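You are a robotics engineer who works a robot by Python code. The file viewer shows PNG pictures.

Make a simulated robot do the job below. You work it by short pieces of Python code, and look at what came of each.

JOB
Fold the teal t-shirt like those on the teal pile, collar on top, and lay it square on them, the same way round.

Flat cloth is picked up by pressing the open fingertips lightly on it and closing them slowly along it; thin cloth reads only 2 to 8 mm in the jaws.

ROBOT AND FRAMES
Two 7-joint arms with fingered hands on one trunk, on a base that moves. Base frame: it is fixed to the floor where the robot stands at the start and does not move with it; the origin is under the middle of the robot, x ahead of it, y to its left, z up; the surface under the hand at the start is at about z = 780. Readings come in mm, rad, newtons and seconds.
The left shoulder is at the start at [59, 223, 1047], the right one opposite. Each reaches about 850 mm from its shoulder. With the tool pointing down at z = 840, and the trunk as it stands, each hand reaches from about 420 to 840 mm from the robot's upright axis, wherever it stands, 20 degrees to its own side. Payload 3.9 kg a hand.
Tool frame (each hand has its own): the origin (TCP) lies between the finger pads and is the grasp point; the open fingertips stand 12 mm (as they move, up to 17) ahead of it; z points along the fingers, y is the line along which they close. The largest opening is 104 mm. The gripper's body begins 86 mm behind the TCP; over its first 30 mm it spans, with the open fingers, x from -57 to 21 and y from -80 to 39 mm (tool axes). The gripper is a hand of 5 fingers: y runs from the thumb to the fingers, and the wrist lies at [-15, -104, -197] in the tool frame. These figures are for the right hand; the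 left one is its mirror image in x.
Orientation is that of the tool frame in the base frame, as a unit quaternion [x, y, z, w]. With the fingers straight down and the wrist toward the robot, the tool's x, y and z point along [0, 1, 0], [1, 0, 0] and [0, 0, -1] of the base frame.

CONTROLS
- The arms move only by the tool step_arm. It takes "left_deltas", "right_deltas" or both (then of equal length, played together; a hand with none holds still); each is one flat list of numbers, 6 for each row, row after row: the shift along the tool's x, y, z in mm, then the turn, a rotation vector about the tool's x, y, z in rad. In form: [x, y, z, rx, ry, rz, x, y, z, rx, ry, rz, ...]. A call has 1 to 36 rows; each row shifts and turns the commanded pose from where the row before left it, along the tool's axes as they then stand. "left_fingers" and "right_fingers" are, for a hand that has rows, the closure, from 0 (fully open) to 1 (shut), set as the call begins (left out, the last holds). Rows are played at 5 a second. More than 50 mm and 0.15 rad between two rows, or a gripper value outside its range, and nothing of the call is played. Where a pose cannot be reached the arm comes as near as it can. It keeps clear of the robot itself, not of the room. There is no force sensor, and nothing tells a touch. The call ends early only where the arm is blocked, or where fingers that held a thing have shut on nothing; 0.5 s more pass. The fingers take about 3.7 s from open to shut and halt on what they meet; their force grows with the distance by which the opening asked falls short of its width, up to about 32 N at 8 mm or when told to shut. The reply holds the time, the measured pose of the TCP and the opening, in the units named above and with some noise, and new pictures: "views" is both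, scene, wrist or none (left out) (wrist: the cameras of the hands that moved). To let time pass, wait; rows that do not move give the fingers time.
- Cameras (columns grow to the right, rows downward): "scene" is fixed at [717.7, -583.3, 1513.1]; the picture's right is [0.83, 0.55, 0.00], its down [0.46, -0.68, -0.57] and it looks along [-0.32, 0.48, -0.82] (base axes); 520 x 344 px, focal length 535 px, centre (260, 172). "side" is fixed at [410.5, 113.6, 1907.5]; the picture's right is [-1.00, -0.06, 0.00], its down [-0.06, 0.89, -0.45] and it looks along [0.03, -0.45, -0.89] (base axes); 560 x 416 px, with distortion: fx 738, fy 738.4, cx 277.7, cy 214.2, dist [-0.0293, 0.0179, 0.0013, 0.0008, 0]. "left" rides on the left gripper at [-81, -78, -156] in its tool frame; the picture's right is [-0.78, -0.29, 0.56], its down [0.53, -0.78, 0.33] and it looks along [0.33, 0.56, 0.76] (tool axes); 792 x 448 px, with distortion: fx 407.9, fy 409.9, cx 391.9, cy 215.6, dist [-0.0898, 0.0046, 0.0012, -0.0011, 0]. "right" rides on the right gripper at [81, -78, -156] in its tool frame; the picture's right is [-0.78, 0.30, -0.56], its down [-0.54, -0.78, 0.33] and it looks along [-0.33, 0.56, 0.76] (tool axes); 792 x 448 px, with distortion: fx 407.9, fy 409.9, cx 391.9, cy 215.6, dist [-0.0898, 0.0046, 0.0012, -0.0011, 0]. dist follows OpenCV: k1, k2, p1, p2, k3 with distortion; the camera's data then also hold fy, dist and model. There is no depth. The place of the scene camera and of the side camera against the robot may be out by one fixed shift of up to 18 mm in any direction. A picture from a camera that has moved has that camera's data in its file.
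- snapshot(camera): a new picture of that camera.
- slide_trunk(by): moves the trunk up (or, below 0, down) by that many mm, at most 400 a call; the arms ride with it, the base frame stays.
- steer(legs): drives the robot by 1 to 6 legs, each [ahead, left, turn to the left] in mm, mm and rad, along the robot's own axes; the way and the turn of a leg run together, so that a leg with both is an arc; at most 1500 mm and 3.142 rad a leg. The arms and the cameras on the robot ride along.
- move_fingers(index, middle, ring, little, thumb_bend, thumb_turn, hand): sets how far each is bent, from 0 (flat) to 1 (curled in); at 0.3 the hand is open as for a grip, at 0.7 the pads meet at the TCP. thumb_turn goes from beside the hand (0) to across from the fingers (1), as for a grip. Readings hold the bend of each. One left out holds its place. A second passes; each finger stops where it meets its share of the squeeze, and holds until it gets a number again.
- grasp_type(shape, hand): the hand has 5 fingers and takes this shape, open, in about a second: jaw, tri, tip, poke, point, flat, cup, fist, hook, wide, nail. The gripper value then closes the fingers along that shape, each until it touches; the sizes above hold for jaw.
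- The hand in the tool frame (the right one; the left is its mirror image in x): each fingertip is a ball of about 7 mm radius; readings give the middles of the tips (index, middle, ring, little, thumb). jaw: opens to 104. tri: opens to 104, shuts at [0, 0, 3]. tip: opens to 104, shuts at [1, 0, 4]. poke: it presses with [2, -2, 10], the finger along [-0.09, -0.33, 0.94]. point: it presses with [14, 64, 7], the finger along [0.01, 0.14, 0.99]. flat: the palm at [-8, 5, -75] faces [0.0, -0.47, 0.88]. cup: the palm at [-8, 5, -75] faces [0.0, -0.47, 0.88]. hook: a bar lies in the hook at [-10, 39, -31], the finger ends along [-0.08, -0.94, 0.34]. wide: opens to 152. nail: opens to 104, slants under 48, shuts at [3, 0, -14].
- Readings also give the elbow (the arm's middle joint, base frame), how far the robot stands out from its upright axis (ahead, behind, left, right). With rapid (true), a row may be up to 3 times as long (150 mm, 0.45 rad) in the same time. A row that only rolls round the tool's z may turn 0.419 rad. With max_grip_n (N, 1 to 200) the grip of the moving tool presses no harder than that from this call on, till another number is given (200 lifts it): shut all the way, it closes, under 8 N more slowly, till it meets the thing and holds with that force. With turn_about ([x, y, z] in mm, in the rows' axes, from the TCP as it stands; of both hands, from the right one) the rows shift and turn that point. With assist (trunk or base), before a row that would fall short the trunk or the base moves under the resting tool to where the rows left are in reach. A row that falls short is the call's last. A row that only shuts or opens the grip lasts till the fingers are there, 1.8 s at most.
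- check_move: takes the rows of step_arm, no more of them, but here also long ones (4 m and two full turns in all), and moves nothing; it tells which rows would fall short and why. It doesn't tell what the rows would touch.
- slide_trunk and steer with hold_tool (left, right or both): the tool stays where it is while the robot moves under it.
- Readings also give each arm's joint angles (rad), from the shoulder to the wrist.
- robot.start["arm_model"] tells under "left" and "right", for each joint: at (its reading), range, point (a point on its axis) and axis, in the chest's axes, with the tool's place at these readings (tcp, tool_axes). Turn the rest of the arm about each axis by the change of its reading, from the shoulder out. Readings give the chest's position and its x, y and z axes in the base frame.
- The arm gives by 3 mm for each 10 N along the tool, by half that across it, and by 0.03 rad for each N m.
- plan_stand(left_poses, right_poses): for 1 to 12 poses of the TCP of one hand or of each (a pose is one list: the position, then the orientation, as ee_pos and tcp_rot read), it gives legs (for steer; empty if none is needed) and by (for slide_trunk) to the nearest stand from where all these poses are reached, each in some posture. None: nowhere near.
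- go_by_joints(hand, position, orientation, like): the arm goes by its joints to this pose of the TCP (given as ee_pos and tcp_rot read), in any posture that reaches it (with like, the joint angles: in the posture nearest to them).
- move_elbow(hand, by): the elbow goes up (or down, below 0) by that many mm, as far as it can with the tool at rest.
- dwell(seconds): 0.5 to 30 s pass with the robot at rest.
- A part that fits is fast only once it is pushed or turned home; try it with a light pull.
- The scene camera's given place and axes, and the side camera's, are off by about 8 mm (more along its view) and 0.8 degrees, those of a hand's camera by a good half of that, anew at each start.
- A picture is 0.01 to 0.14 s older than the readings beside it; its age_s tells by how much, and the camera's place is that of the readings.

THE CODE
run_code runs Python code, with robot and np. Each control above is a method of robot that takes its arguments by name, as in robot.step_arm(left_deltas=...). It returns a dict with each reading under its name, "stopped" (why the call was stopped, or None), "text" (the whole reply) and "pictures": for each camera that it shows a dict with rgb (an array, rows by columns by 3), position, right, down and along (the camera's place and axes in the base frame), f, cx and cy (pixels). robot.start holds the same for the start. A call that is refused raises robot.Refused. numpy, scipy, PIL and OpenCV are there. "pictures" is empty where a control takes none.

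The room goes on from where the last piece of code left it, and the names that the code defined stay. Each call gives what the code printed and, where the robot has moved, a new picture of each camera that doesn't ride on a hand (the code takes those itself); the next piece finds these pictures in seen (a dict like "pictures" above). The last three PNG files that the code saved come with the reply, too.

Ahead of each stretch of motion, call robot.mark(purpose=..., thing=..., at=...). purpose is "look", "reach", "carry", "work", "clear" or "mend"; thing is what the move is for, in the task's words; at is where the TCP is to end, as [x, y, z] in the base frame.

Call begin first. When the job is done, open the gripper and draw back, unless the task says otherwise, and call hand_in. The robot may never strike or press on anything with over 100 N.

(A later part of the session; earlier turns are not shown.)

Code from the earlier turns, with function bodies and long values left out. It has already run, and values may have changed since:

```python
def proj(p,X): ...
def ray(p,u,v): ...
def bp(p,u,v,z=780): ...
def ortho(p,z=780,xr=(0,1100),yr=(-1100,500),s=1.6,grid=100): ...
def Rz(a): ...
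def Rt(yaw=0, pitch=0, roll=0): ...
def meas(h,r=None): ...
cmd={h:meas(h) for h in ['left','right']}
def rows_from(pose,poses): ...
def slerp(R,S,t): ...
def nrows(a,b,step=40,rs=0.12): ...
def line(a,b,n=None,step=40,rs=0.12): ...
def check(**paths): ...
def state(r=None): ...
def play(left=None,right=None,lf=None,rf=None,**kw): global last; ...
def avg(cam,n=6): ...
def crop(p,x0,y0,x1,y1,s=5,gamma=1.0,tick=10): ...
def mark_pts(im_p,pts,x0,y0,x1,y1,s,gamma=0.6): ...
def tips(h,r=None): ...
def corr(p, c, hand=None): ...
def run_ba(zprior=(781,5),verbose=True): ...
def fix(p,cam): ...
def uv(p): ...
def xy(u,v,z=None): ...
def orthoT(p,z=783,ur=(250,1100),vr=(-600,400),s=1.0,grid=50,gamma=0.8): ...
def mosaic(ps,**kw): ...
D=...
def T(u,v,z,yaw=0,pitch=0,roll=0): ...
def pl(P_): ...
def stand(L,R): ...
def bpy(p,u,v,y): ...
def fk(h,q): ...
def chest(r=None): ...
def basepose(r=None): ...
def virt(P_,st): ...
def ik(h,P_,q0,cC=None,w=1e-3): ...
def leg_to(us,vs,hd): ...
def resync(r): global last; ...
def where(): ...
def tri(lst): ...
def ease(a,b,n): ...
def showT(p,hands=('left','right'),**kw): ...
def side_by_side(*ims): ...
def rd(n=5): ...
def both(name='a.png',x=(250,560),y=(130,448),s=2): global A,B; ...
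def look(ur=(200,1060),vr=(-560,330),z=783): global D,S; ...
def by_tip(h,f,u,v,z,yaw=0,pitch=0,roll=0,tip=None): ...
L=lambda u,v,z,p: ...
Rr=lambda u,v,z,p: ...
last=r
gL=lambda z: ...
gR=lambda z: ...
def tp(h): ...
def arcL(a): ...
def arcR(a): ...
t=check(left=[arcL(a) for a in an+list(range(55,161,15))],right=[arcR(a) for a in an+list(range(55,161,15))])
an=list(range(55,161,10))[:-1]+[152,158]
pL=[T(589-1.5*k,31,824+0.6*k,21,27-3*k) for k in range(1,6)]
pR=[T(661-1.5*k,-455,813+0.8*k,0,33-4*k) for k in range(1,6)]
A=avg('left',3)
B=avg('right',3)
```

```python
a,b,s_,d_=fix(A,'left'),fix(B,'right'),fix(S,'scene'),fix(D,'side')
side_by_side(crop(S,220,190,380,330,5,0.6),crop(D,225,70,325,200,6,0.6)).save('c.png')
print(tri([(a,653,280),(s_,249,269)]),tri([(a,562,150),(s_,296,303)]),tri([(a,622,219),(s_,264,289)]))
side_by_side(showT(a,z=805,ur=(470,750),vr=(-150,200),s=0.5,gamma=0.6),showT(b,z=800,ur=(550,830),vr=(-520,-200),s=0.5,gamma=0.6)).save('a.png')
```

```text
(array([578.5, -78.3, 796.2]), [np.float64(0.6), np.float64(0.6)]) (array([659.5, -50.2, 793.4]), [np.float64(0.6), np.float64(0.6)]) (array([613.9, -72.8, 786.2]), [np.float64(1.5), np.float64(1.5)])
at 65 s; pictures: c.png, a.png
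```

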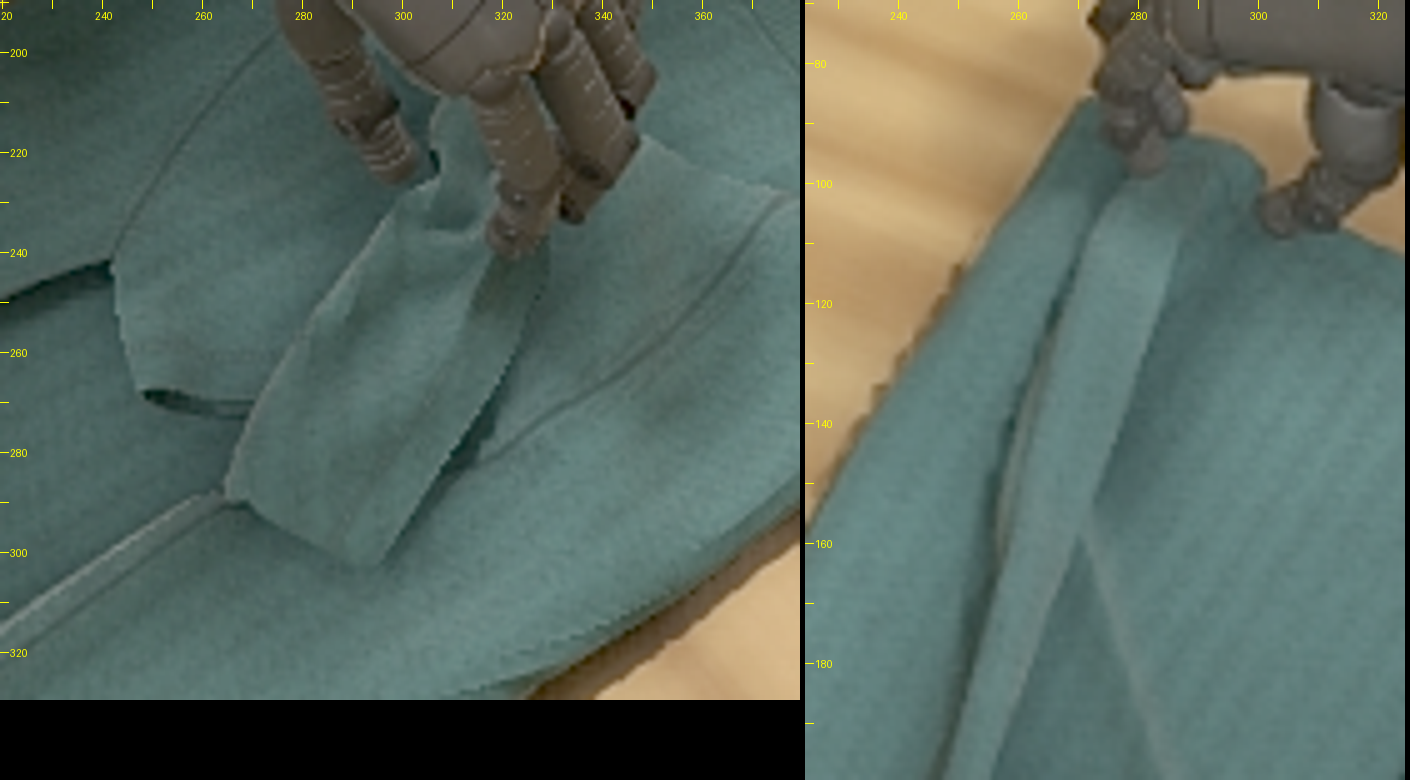

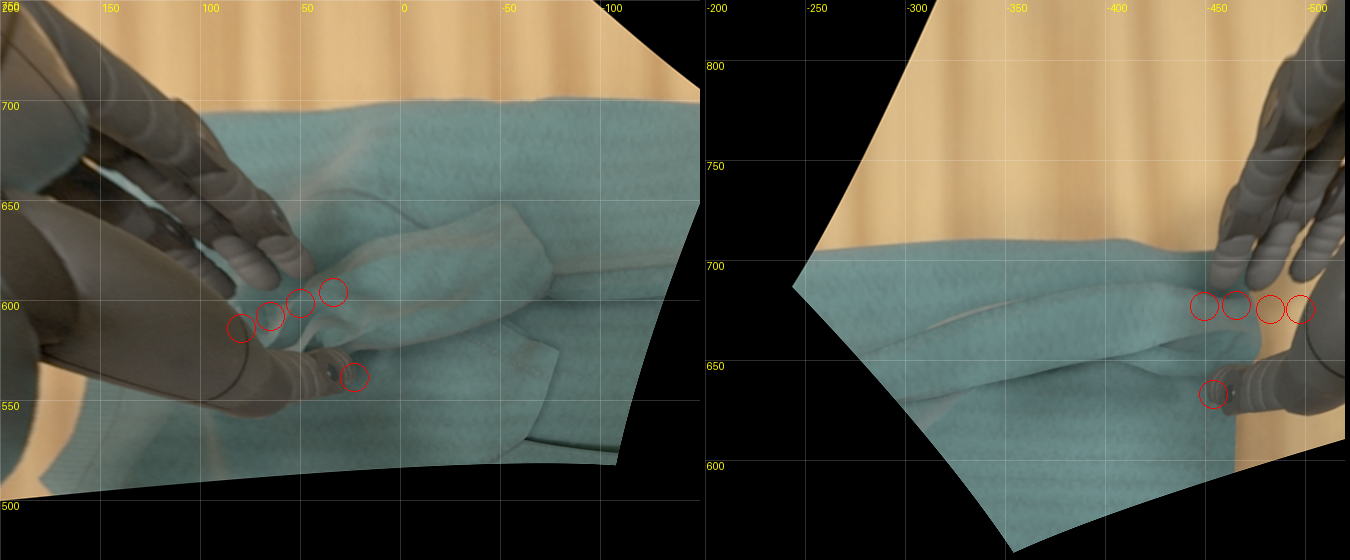

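```python
TL=np.array([2.5,38.5,4]); TR=np.array([-2.5,38.5,4])
FL=lambda u,v,z,p,y=12: by_tip('left',0,u,v,z,y,p,tip=TL); FR=lambda u,v,z,p: by_tip('right',0,u,v,z,0,p,tip=TR)
pL=[FL(622,38,830,8,19),FL(634,33,831,3,17),FL(644,29,828,-2,15),FL(651,26,821,-7,13),FL(654,24,812,-12),FL(652,24,805,-15)]+[FL(u,24,803,p) for u,p in zip(np.linspace(640,565,7),np.linspace(-16,-20,7))]
pR=[FR(694,-455,821,7),FR(699,-452,821,2),FR(703,-449,819,-3),FR(705,-447,815,-8),FR(706,-446,809,-12),FR(704,-446,804,-15)]+[FR(u,-446,z,-16) for u,z in zip(np.linspace(696,648,7),np.linspace(803,800,7))]
ext=[FL(u,22,803,-25) for u in (540,520,500)]
print(check(left=pL+ext,right=pR+[pR[-1]]*3)[:400])
def fold_path(u,yaw,v0=-435,v1=140,H=290,n=8,p0=0,p1=0):
    out=[T(u,v0,860,yaw),T(u,v0,795,yaw)]
    for k in range(1,n+1):
        t=k/n; out.append(T(u,v0+(v1-v0)*t,805+H*(1-abs(2*t-1)),yaw,p0+(p1-p0)*t))
    return out
for st in [(191.9,-199.7,1.01),(150,-150,0),(150,-100,0)]:
  for name,l,r_ in [('L far 70',fold_path(690,-70),fold_path(460,70)),('L far 50',fold_path(690,-50),fold_path(460,50)),('L near 70',fold_path(460,-70),fold_path(690,70)),('L near 90',fold_path(460,-90),fold_path(690,90))]:
    t=check(left=[virt(p,st) for p in l],right=[virt(p,st) for p in r_]); print(st,name,' | '.join(x for x in t.split('\n') if 'fingertips' not in x)[:420])
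```

```text
every row is in reach
left fingertips at the last pose, as now bent (base frame): [[452.0, -180.0, 809.0], [456.0, -164.0, 809.0], [461.0, -147.0, 812.0], [471.0, -134.0, 822.0], [414.0, -167.0, 829.0]]
right fingertips at the last pose, as now bent (base frame): [[412.0, -649.0, 804.0], [405.0, -665.0, 804.0], [400.0, -681.0, 808.0], [398.0, -697.0, 819.0], [370.0, -638.0, 818.0]]
(191.9, -199.7, 1.01) L far 70 right hand would fall short: row 4, 5, 6, 10 (row 4: joint 4 at its end (1 is at the shoulder); short by 80.0 mm and 0.0 rad; no clear posture reaches the last pose from here; it does with the base -71.0 mm ahead and 71.0 to the left and the trunk moved by -150.0; it does with the tool turned by [0.384, -0.349, 0.0] rad about the base axes; with assist the robot looks for a place from which the rows are in reach)
(191.9, -199.7, 1.01) L far 50 right hand would fall short: row 3, 4, 5, 6, 7, 8, 9, 10 (row 3: joint 4 at its end (1 is at the shoulder); short by 49.0 mm and 0.0 rad; no clear posture reaches the last pose from here; it does with the base 71.0 mm ahead and 71.0 to the left; it does with the tool turned by [0.244, -0.471, 0.0] rad about the base axes; with assist the robot looks for a place from which the rows are in reach)
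(191.9, -199.7, 1.01) L near 70 left hand would fall short: row 8 (row 8: joint 4 at its end (1 is at the shoulder); short by 91.0 mm and 0.0 rad; another posture of the arm reaches the last pose; with assist the robot looks for a place from which the rows are in reach) | right hand would fall short: row 10 (row 10: joint 2 at its end (1 is at the shoulder); short by 76.0 mm and 0.0 rad; no clear posture reaches the last pose from here; it does wit
(191.9, -199.7, 1.01) L near 90 right hand would fall short: row 9, 10 (row 9: joint 2 at its end (1 is at the shoulder); short by 6.0 mm and 0.0 rad; no clear posture reaches the last pose from here; it does with the base 100.0 mm ahead and 0.0 to the left and the trunk moved by -150.0; with assist the robot looks for a place from which the rows are in reach)
(150, -150, 0) L far 70 left hand would fall short: row 1, 2, 3 (row 1: joint 2 at its end (1 is at the shoulder); short by 28.0 mm and 0.087 rad; another posture of the arm reaches the last pose; with assist the robot looks for a place from which the rows are in reach)
(150, -150, 0) L far 50 left hand would fall short: row 1, 2, 3 (row 1: joint 2 at its end (1 is at the shoulder); short by 23.0 mm and 0.052 rad; another posture of the arm reaches the last pose; with assist the robot looks for a place from which the rows are in reach) | right hand would fall short: row 5 (row 5: joint 4 at its end (1 is at the shoulder); short by 102.0 mm and 0.0 rad; no clear posture reaches the last pose from here; it d
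(150, -150, 0) L near 70 right hand would fall short: row 10 (row 10: joint 2 at its end (1 is at the shoulder); short by 63.0 mm and 0.0 rad; the last pose is in reach with the trunk moved by -200.0 mm; with assist the robot looks for a place from which the rows are in reach)
(150, -150, 0) L near 90 right hand would fall short: row 9, 10 (row 9: joint 2 at its end (1 is at the shoulder); short by 9.0 mm and 0.0 rad; no clear posture reaches the last pose from here; it does with the base 100.0 mm ahead and 0.0 to the left and the trunk moved by -150.0; with assist the robot looks for a place from which the rows are in reach)
(150, -100, 0) L far 70 left hand would fall short: row 1, 2, 3 (row 1: joint 2 at its end (1 is at the shoulder); short by 66.0 mm and 0.192 rad; another posture of the arm reaches the last pose; with assist the robot looks for a place from which the rows are in reach)
(150, -100, 0) L far 50 left hand would fall short: row 1, 2, 3 (row 1: joint 2 at its end (1 is at the shoulder); short by 67.0 mm and 0.14 rad; another posture of the arm reaches the last pose; with assist the robot looks for a place from which the rows are in reach)
(150, -100, 0) L near 70 left hand would fall short: row 1, 2 (row 1: joint 2 at its end (1 is at the shoulder); short by 12.0 mm and 0.035 rad; another posture of the arm reaches the last pose; with assist the robot looks for a place from which the rows are in reach) | right hand would fall short: row 10 (row 10: joint 2 at its end (1 is at the shoulder); short by 8.0 mm and 0.0 rad; the last pose is in reach with the trunk moved by -150.0 
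(150, -100, 0) L near 90 left hand would fall short: row 1, 2 (row 1: joint 2 at its end (1 is at the shoulder); short by 5.0 mm and 0.017 rad; another posture of the arm reaches the last pose; with assist the robot looks for a place from which the rows are in reach) | right hand would fall short: row 10 (row 10: joint 2 at its end (1 is at the shoulder); short by 56.0 mm and 0.0 rad; the last pose is in reach with the trunk moved by -200.0
at 65 s; pictures: scene, side
```

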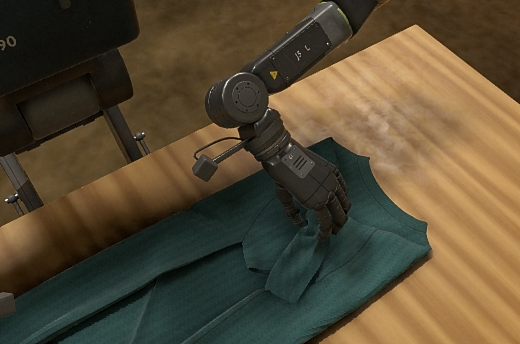

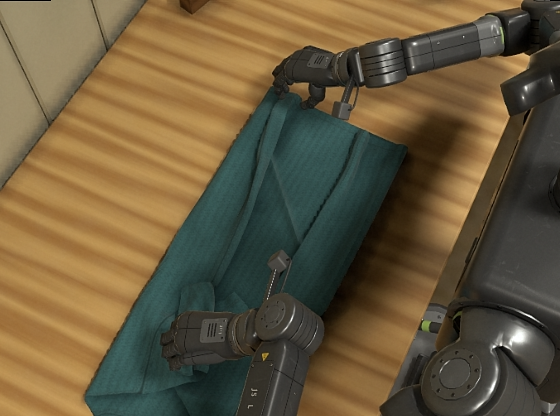

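```python
robot.mark(purpose='work',thing='stroke the far flap of the teal t-shirt flat',at=xy(470,20,820).tolist())
r=play(left=pL,right=pR,lf=0.4,rf=0.4); tp('left'); tp('right')
look().save('b.png'); A=avg('left',3); B=avg('right',3)
crop(A,200,100,785,448,2,0.6,20).save('c.png'); crop(B,0,100,585,448,2,0.6,20).save('d.png')
```

```text
left [[566.3, 15.6, 802.0], [564.1, 33.2, 802.3], [561.2, 49.3, 805.8], [563.6, 65.5, 816.1], [493.7, 6.3, 828.8]] 64.2
right [[648.3, -437.4, 800.1], [647.7, -455.1, 800.3], [649.9, -471.1, 803.9], [654.9, -486.4, 815.2], [573.6, -443.3, 823.1]] 60.4
at 69 s; pictures: scene, side, b.png, c.png, d.png
```

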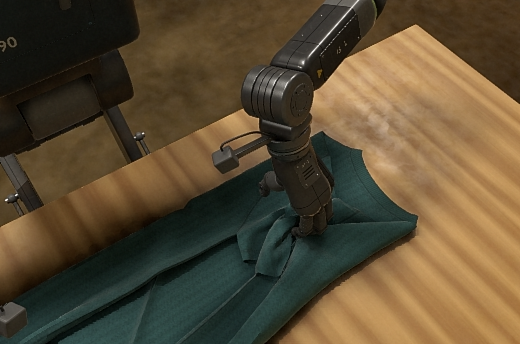

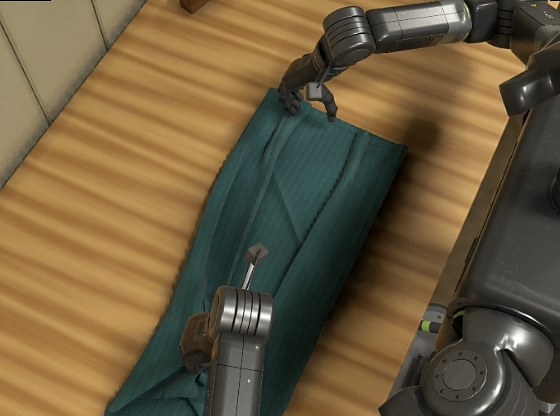

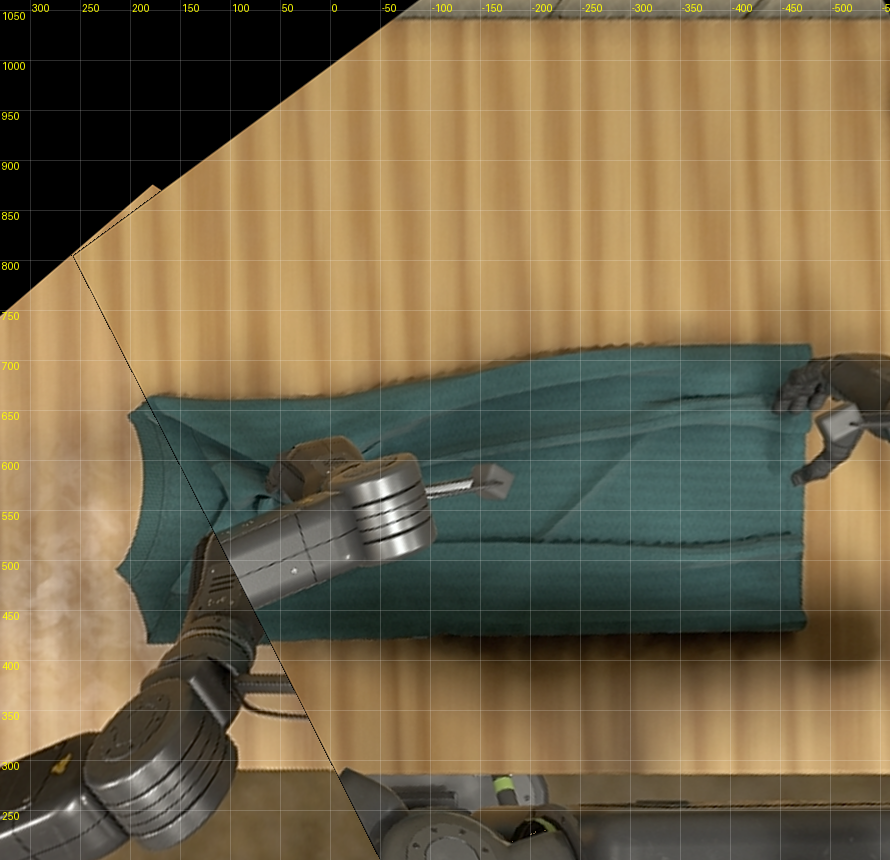

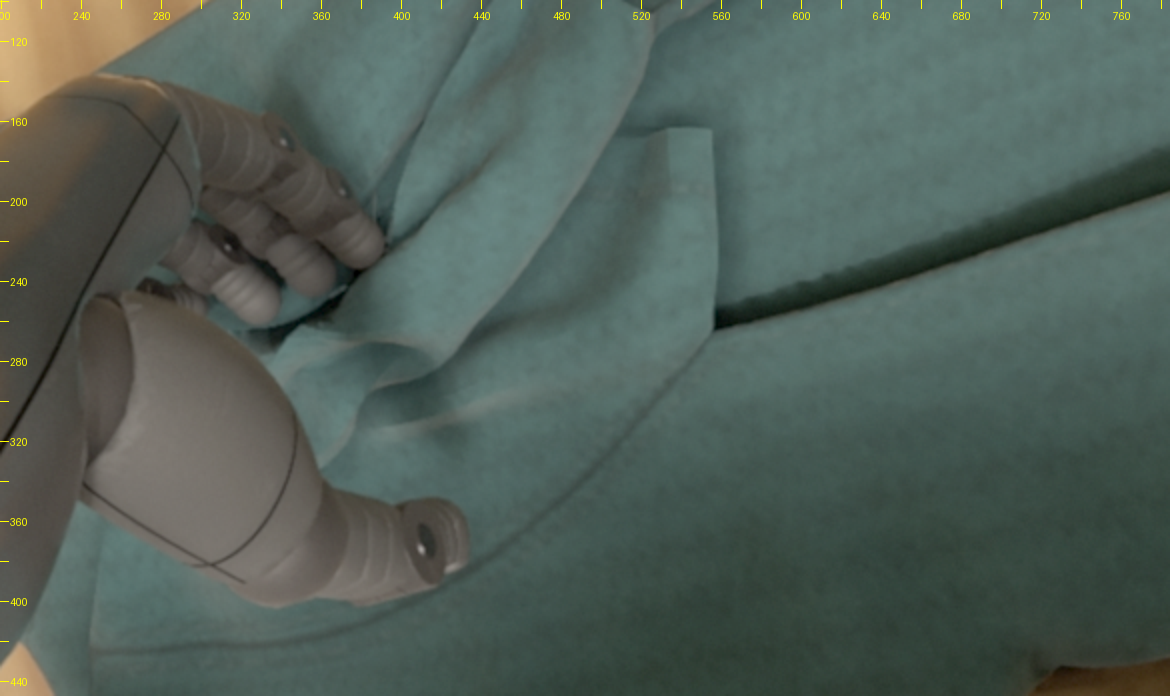

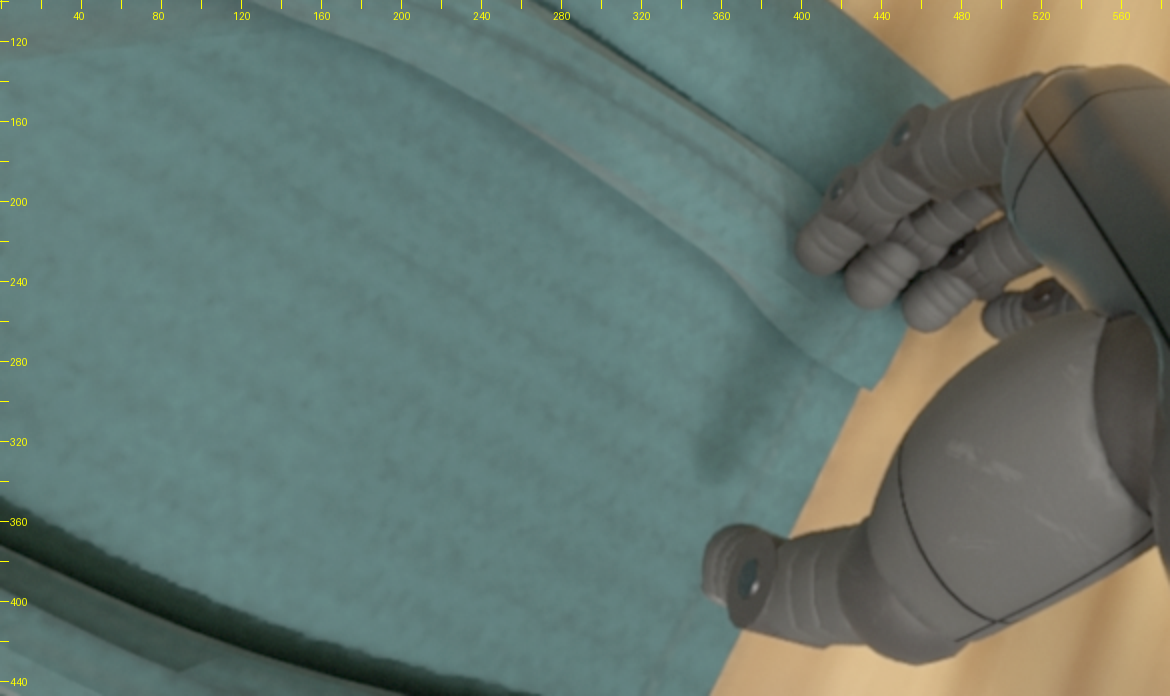

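```python
robot.mark(purpose='mend',thing='slide the far flap of the teal t-shirt back to its line',at=xy(615,20,815).tolist())
pL=[FL(u,24,z,p) for u,z,p in zip(np.linspace(572,614,6),[802,801.5,801.5,801.5,801.5,801.5],np.linspace(-19.5,-17,6))]
r=play(left=pL); tp('left')
look().save('b.png'); A=avg('left',3)
crop(A,200,0,785,448,2,0.6,20).save('c.png')
```

```text
left [[615.4, 15.9, 800.3], [612.6, 32.2, 800.2], [610.1, 49.6, 804.0], [611.9, 65.8, 814.5], [541.7, 6.3, 823.5]] 64.0
at 71 s; pictures: scene, side, b.png, c.png
```

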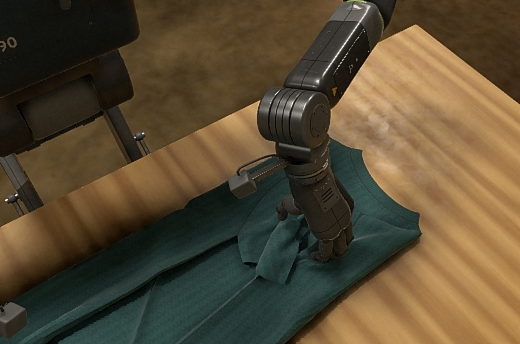

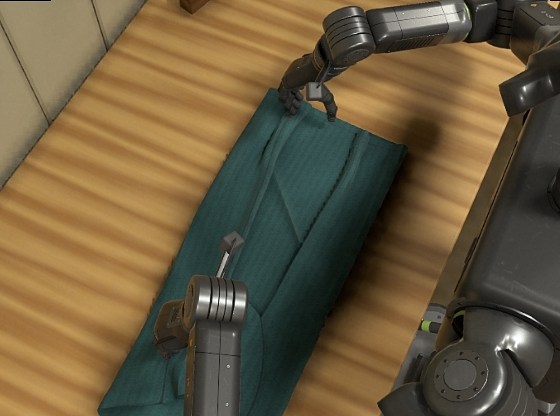

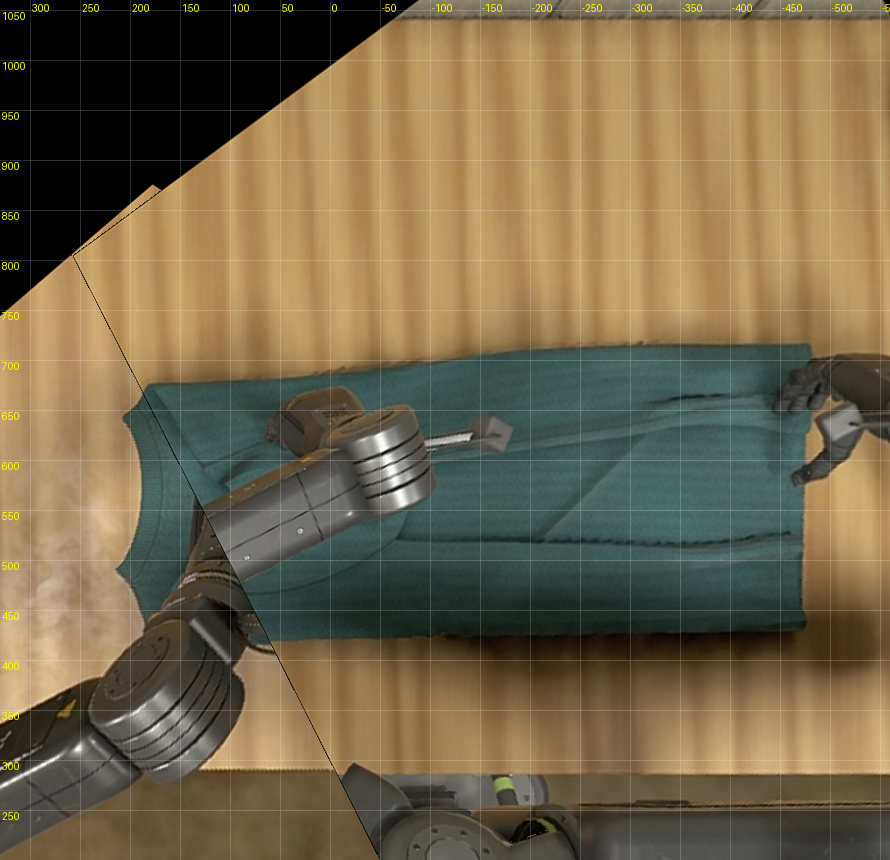

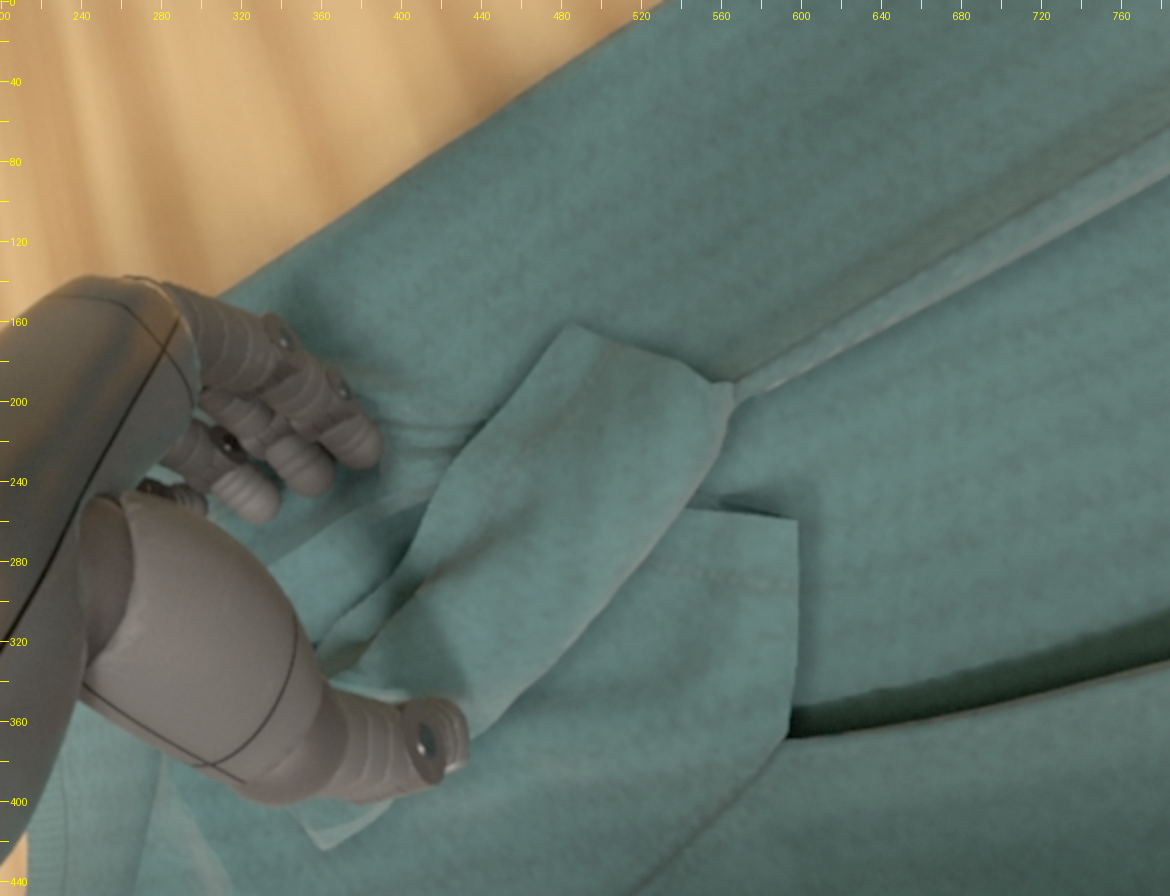

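```python
pL=[FL(u,v,z,p) for u,v,z,p in zip(np.linspace(621,655,5),np.linspace(25,29,5),[801.5,801,801,800.5,800.5],np.linspace(-16.5,-14,5))]
r=play(left=pL); tp('left')
look().save('b.png'); A=avg('left',3)
crop(A,200,0,785,448,2,0.6,20).save('c.png')
```

```text
left [[656.2, 20.3, 799.1], [653.4, 36.6, 799.2], [650.8, 54.0, 803.2], [652.2, 69.9, 814.1], [581.4, 10.6, 818.6]] 63.8
at 72 s; pictures: scene, side, b.png, c.png
```

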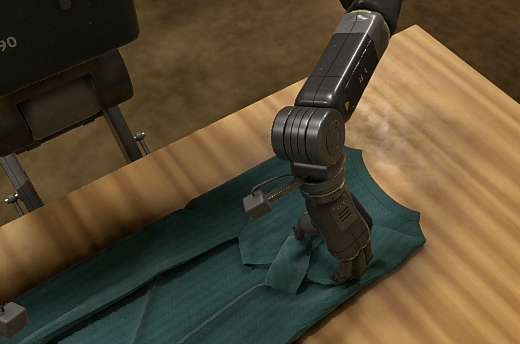

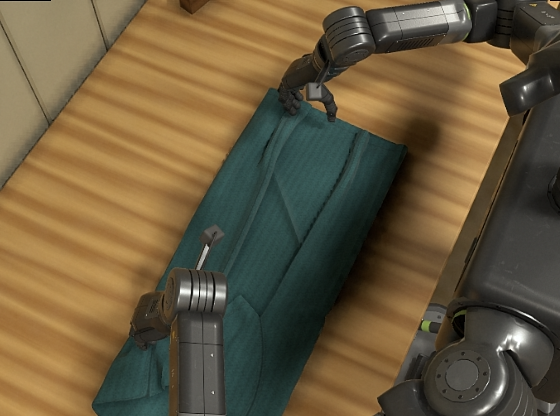

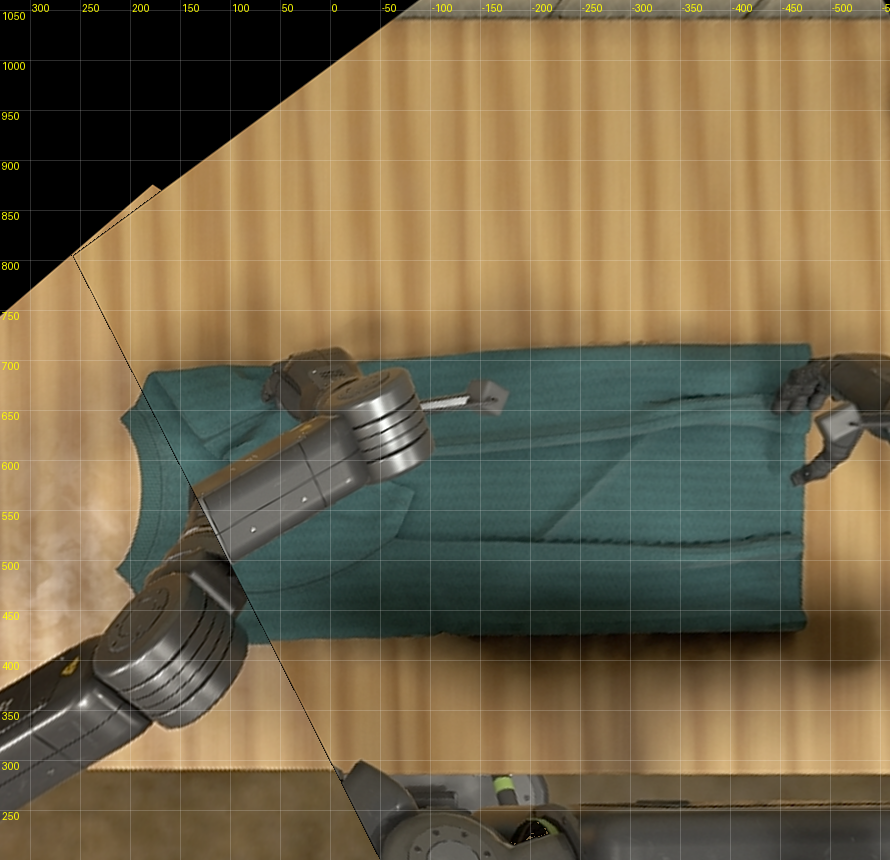

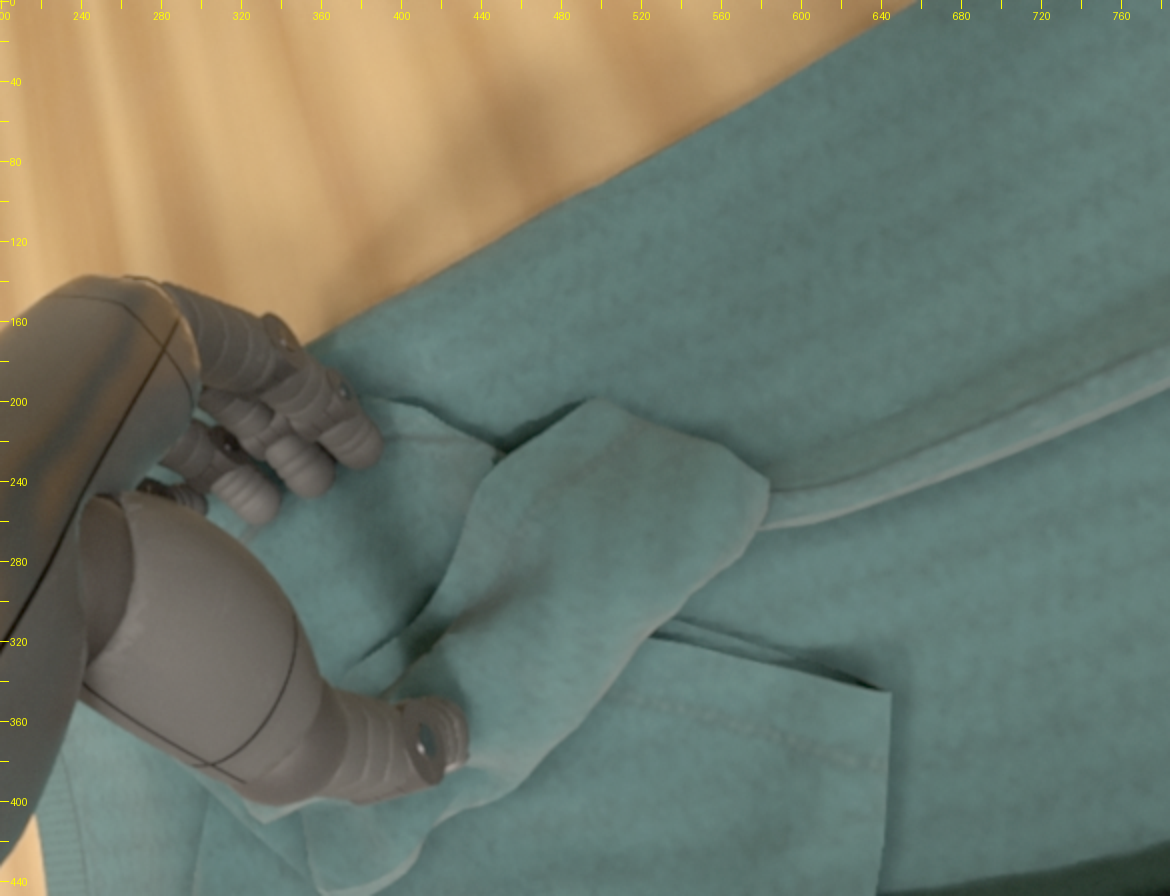

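```python
pL=[FL(655,28,807,-14),FL(654,22,814,-14,15),FL(650,12,814,-15,18),FL(644,4,810,-16,22)]+[FL(644-0.87*s,4-0.5*s,808,-17,25) for s in (12,24,36,48,60,72)]
print(check(left=pL+[FL(644-0.87*130,4-65,808,-22,25)])[:200])
r=play(left=pL); tp('left')
look().save('b.png'); A=avg('left',3)
crop(A,200,0,785,448,2,0.6,20).save('c.png')
```

```text
every row is in reach
left fingertips at the last pose, as now bent (base frame): [[465.0, -272.0, 807.0], [464.0, -255.0, 807.0], [465.0, -238.0, 811.0], [472.0, -222.0, 821.0], [393.0, -268.0, 837.0
left [[584.1, -39.9, 807.2], [577.5, -24.2, 806.2], [571.4, -8.2, 810.9], [569.5, 8.0, 821.5], [514.2, -65.7, 830.0]] 64.0
at 75 s; pictures: scene, side, b.png, c.png
```

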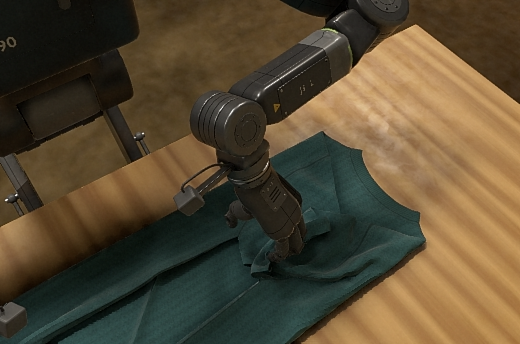

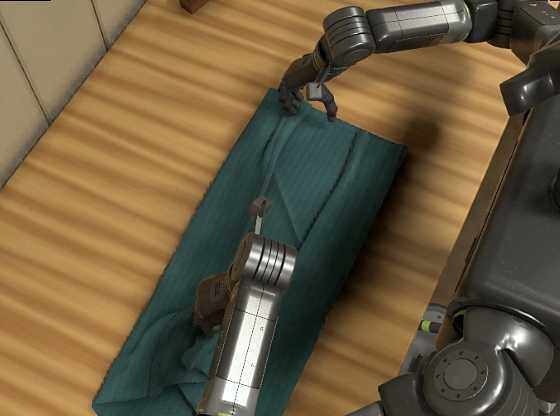

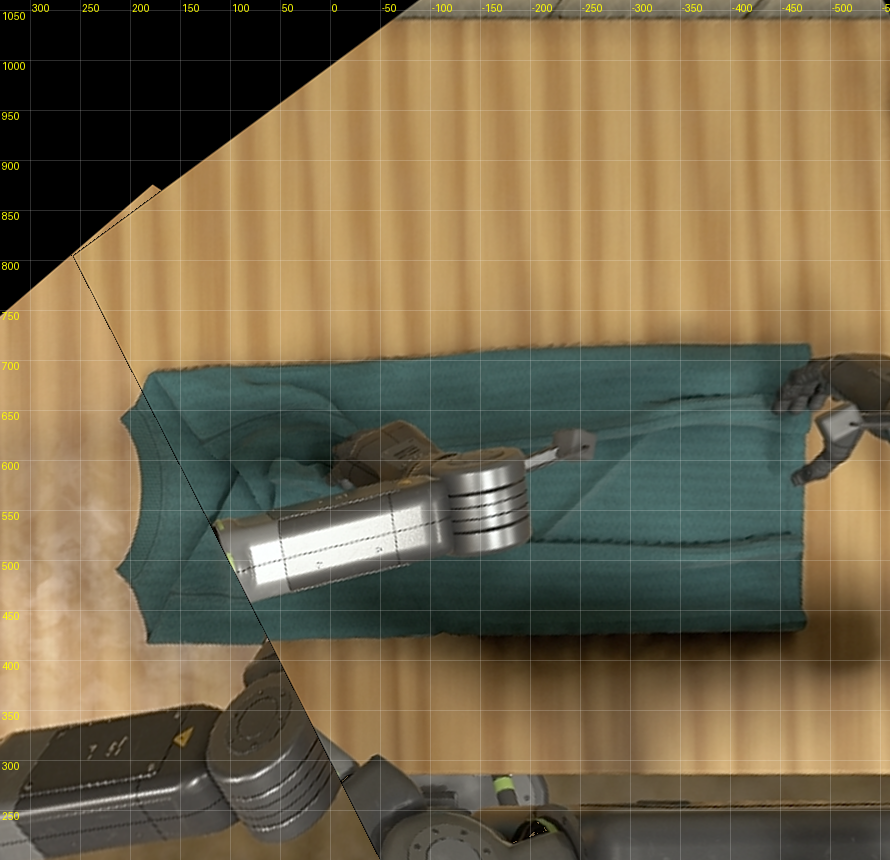

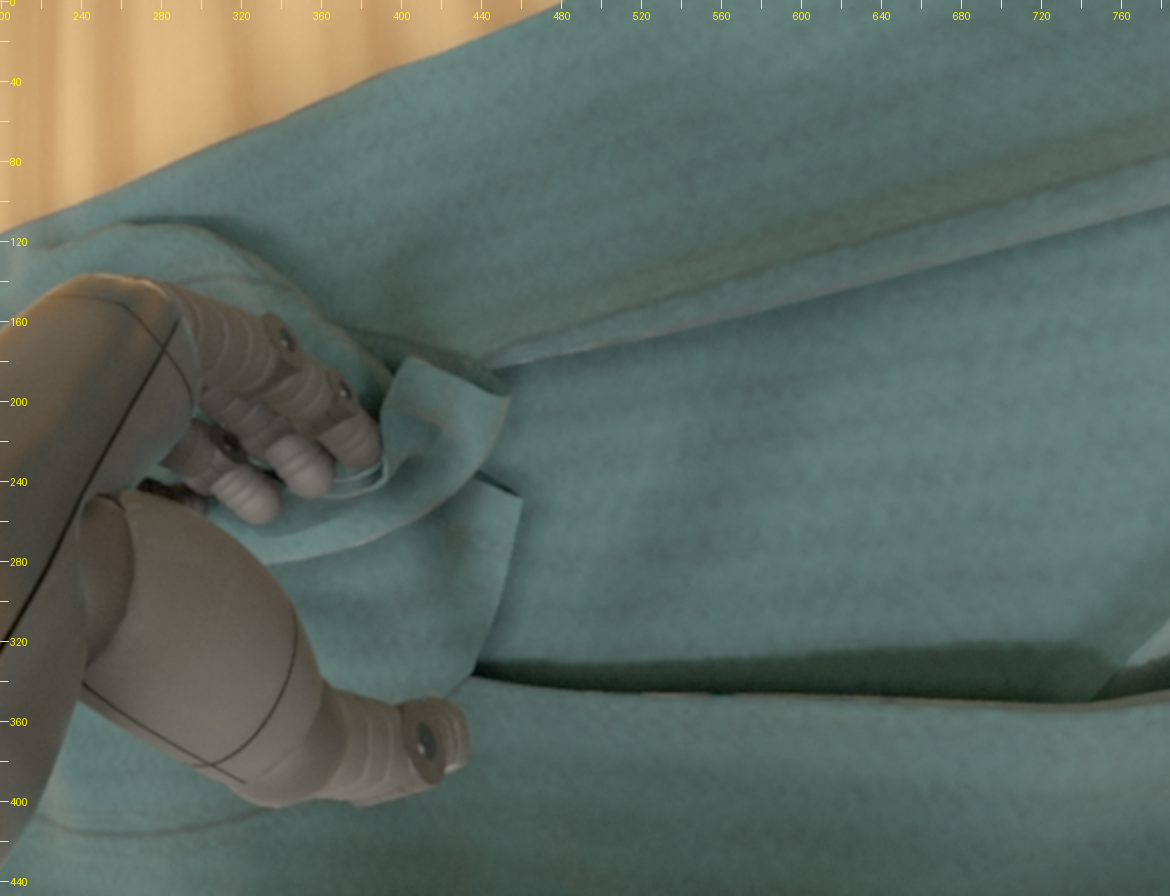

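```python
pL=[FL(644-0.87*s,4-0.5*s,z,p,25) for s,z,p in ((84,808,-18),(96,808,-19),(108,808,-20),(120,808,-21),(132,808,-22),(144,809,-23))]
t=check(left=pL); print(t[:100])
r=play(left=pL); tp('left')
look().save('b.png'); A=avg('left',3)
crop(A,200,0,785,448,2,0.6,20).save('c.png')
```

```text
every row is in reach
left fingertips at the last pose, as now bent (base frame): [[451.0, -273.0, 8
left [[522.1, -76.3, 808.6], [515.5, -60.7, 807.6], [509.7, -44.5, 812.2], [508.8, -27.9, 822.2], [454.7, -101.1, 838.9]] 64.0
at 77 s; pictures: scene, side, b.png, c.png
```

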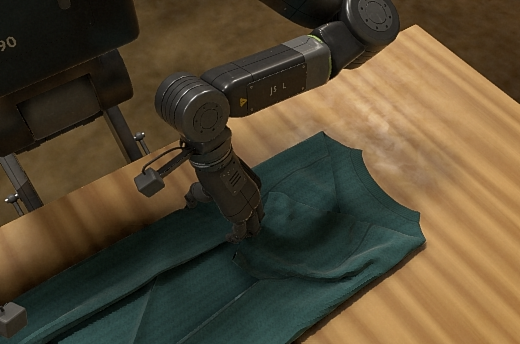

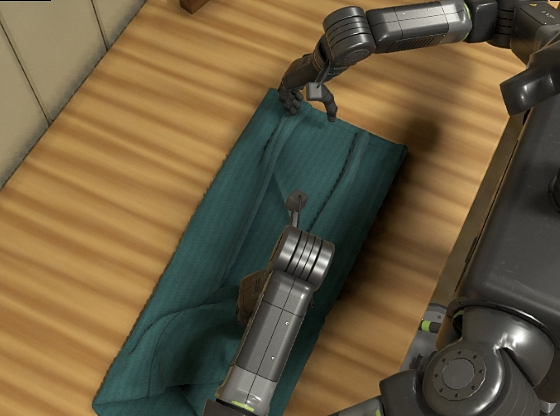

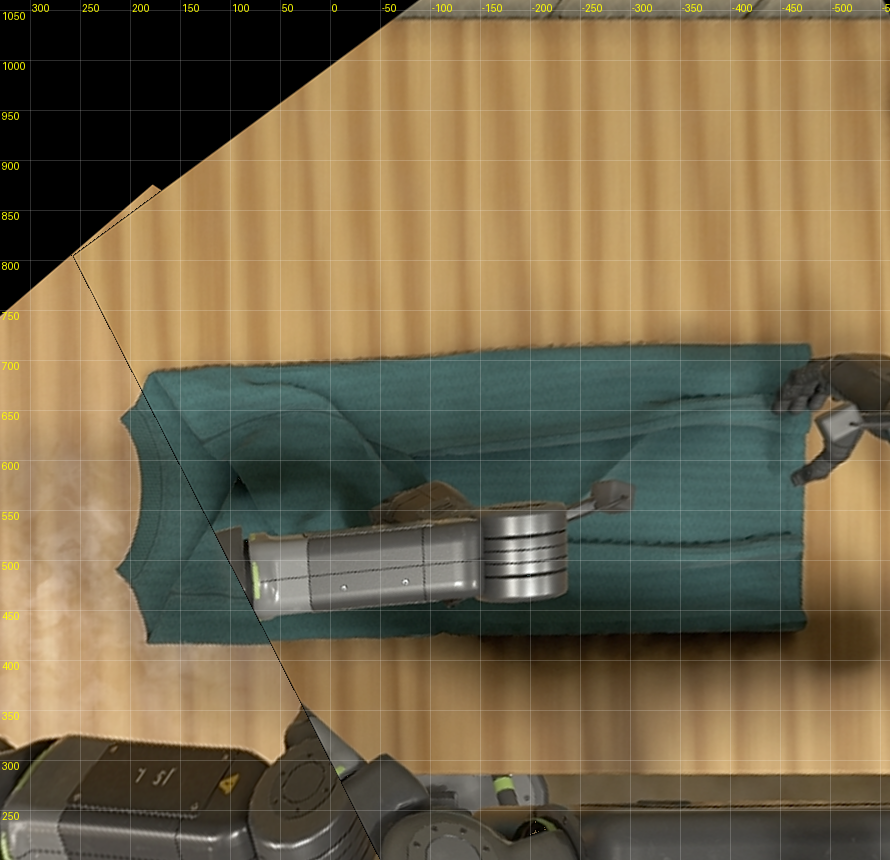

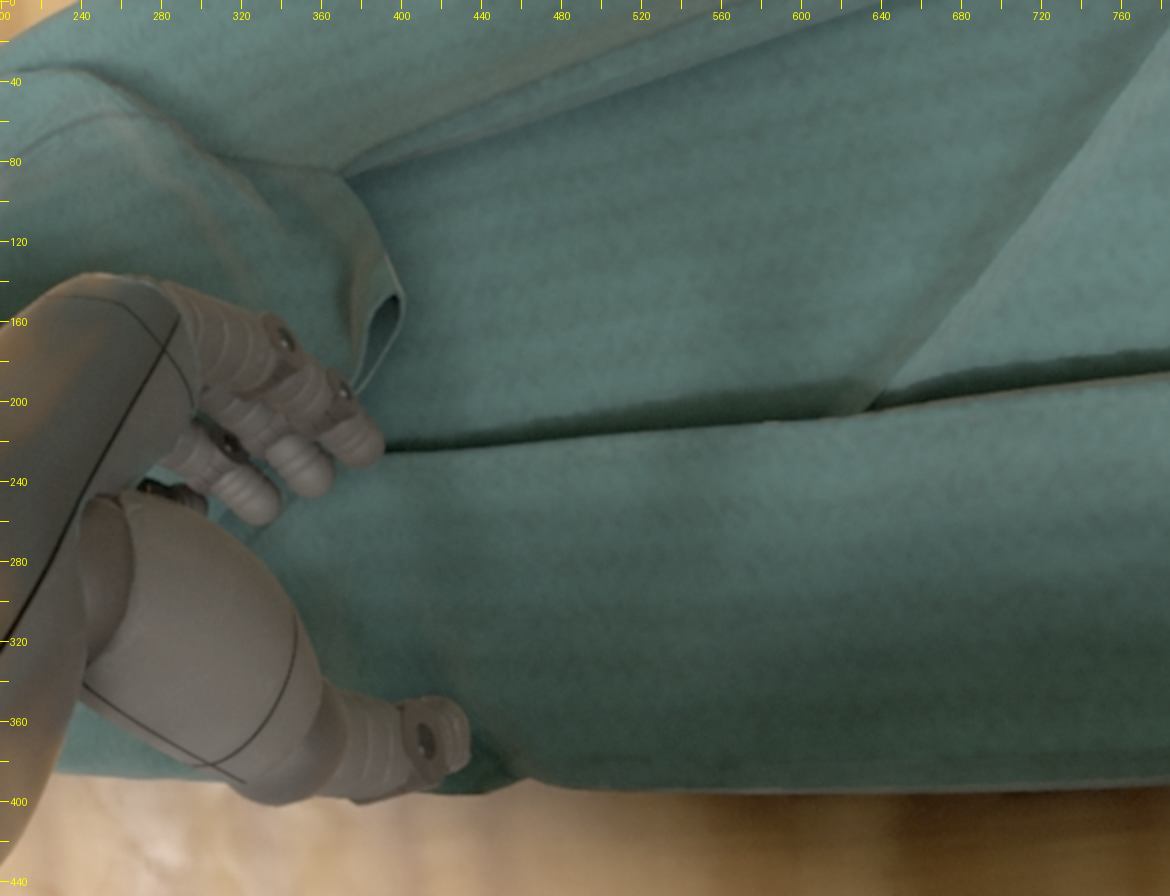

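```python
def short(t): return ' | '.join(x for x in t.split('\n') if 'fingertips' not in x)
def vpath(h,poses,st,pre=True,step=110,rs=0.4):
    ps=[virt(p,st) for p in poses]; out=[]; a=cmd[h]
    if pre: 
        a=(a[0]+[0,0,90],a[1]); out.append(a)
    return out,ps
def vcheck(Ls,Rs,st,ns):
    oL,pL_=vpath('left',Ls,st); oR,pR_=vpath('right',Rs,st)
    for l,r_,n in zip(pL_,pR_,ns):
        oL+=line(oL[-1],l,n); oR+=line(oR[-1],r_,n)
    return short(check(left=oL,right=oR))
for hd in (30,40,50):
  for us in (110,150):
    for dv in (160,220):
        st=(us,-440-dv,hd)
        mk=lambda u:[T(u,-440,880,90),T(u,-440,793,90),T(u,-300,1040,90,-10),T(u,-160,820,90,-15)]
        print(hd,us,dv,vcheck(mk(455),mk(691),st,[8,2,6,6])[:330])
```

```text
30 110 160 right hand would fall short: row 18, 19, 20, 21, 22, 23 (row 18: joint 4 at its end (1 is at the shoulder); short by 22.0 mm and 0.0 rad; no clear posture reaches the last pose from here; it does with the base 200.0 mm ahead and 0.0 to the left; with assist the robot looks for a place from which the rows are in reach)
30 110 220 right hand would fall short: row 16, 17, 18, 19, 20, 21, 22, 23 (row 16: the arm is stretched; short by 21.0 mm and 0.017 rad; no clear posture reaches the last pose from here; it does with the base 200.0 mm ahead and 0.0 to the left and the trunk moved by -150.0; with assist the robot looks for a place from which the rows are i
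30 150 160 right hand would fall short: row 20, 21, 22, 23 (row 20: the arm is stretched; short by 35.0 mm and 0.017 rad; no clear posture reaches the last pose from here; it does with the base 100.0 mm ahead and 0.0 to the left and the trunk moved by -150.0; with assist the robot looks for a place from which the rows are in reach)
30 150 220 right hand would fall short: row 17, 18, 19, 20, 21, 22, 23 (row 17: the arm is stretched; short by 13.0 mm and 0.0 rad; no clear posture reaches the last pose from here; it does with the base 141.0 mm ahead and 141.0 to the left; with assist the robot looks for a place from which the rows are in reach)
40 110 160 right hand would fall short: row 20, 21, 22, 23 (row 20: the arm is stretched; short by 10.0 mm and 0.0 rad; the last pose is in reach with the trunk moved by -200.0 mm; with assist the robot looks for a place from which the rows are in reach)
40 110 220 right hand would fall short: row 18, 19, 20, 21, 22, 23 (row 18: the arm is stretched; short by 31.0 mm and 0.017 rad; no clear posture reaches the last pose from here; it does with the base 200.0 mm ahead and 0.0 to the left; with assist the robot looks for a place from which the rows are in reach)
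40 150 160 right hand would fall short: row 22, 23 (row 22: joint 4 at its end (1 is at the shoulder); short by 44.0 mm and 0.017 rad; the last pose is in reach with the trunk moved by -150.0 mm; with assist the robot looks for a place from which the rows are in reach)
40 150 220 right hand would fall short: row 19, 20, 21, 22, 23 (row 19: the arm is stretched; short by 8.0 mm and 0.0 rad; no clear posture reaches the last pose from here; it does with the base 100.0 mm ahead and 0.0 to the left and the trunk moved by -150.0; with assist the robot looks for a place from which the rows are in reach)
50 110 160 left hand would fall short: row 11 (row 11: the arm would meet the robot's body; short by 12.0 mm and 0.0 rad; another posture of the arm reaches the last pose; with assist the robot looks for a place from which the rows are in reach) | right hand would fall short: row 22, 23 (row 22: the arm is stretched; short by 21.0 mm and 0
50 110 220 right hand would fall short: row 20, 21, 22, 23 (row 20: joint 4 at its end (1 is at the shoulder); short by 22.0 mm and 0.0 rad; the last pose is in reach with the trunk moved by -200.0 mm; with assist the robot looks for a place from which the rows are in reach)
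50 150 160 right hand would fall short: row 23 (row 23: the arm is stretched; short by 22.0 mm and 0.0 rad; the last pose is in reach with the trunk moved by -150.0 mm; with assist the robot looks for a place from which the rows are in reach)
50 150 220 right hand would fall short: row 21, 22, 23 (row 21: the arm is stretched; short by 18.0 mm and 0.0 rad; the last pose is in reach with the trunk moved by -150.0 mm; with assist the robot looks for a place from which the rows are in reach)
at 77 s; pictures: scene, side
```

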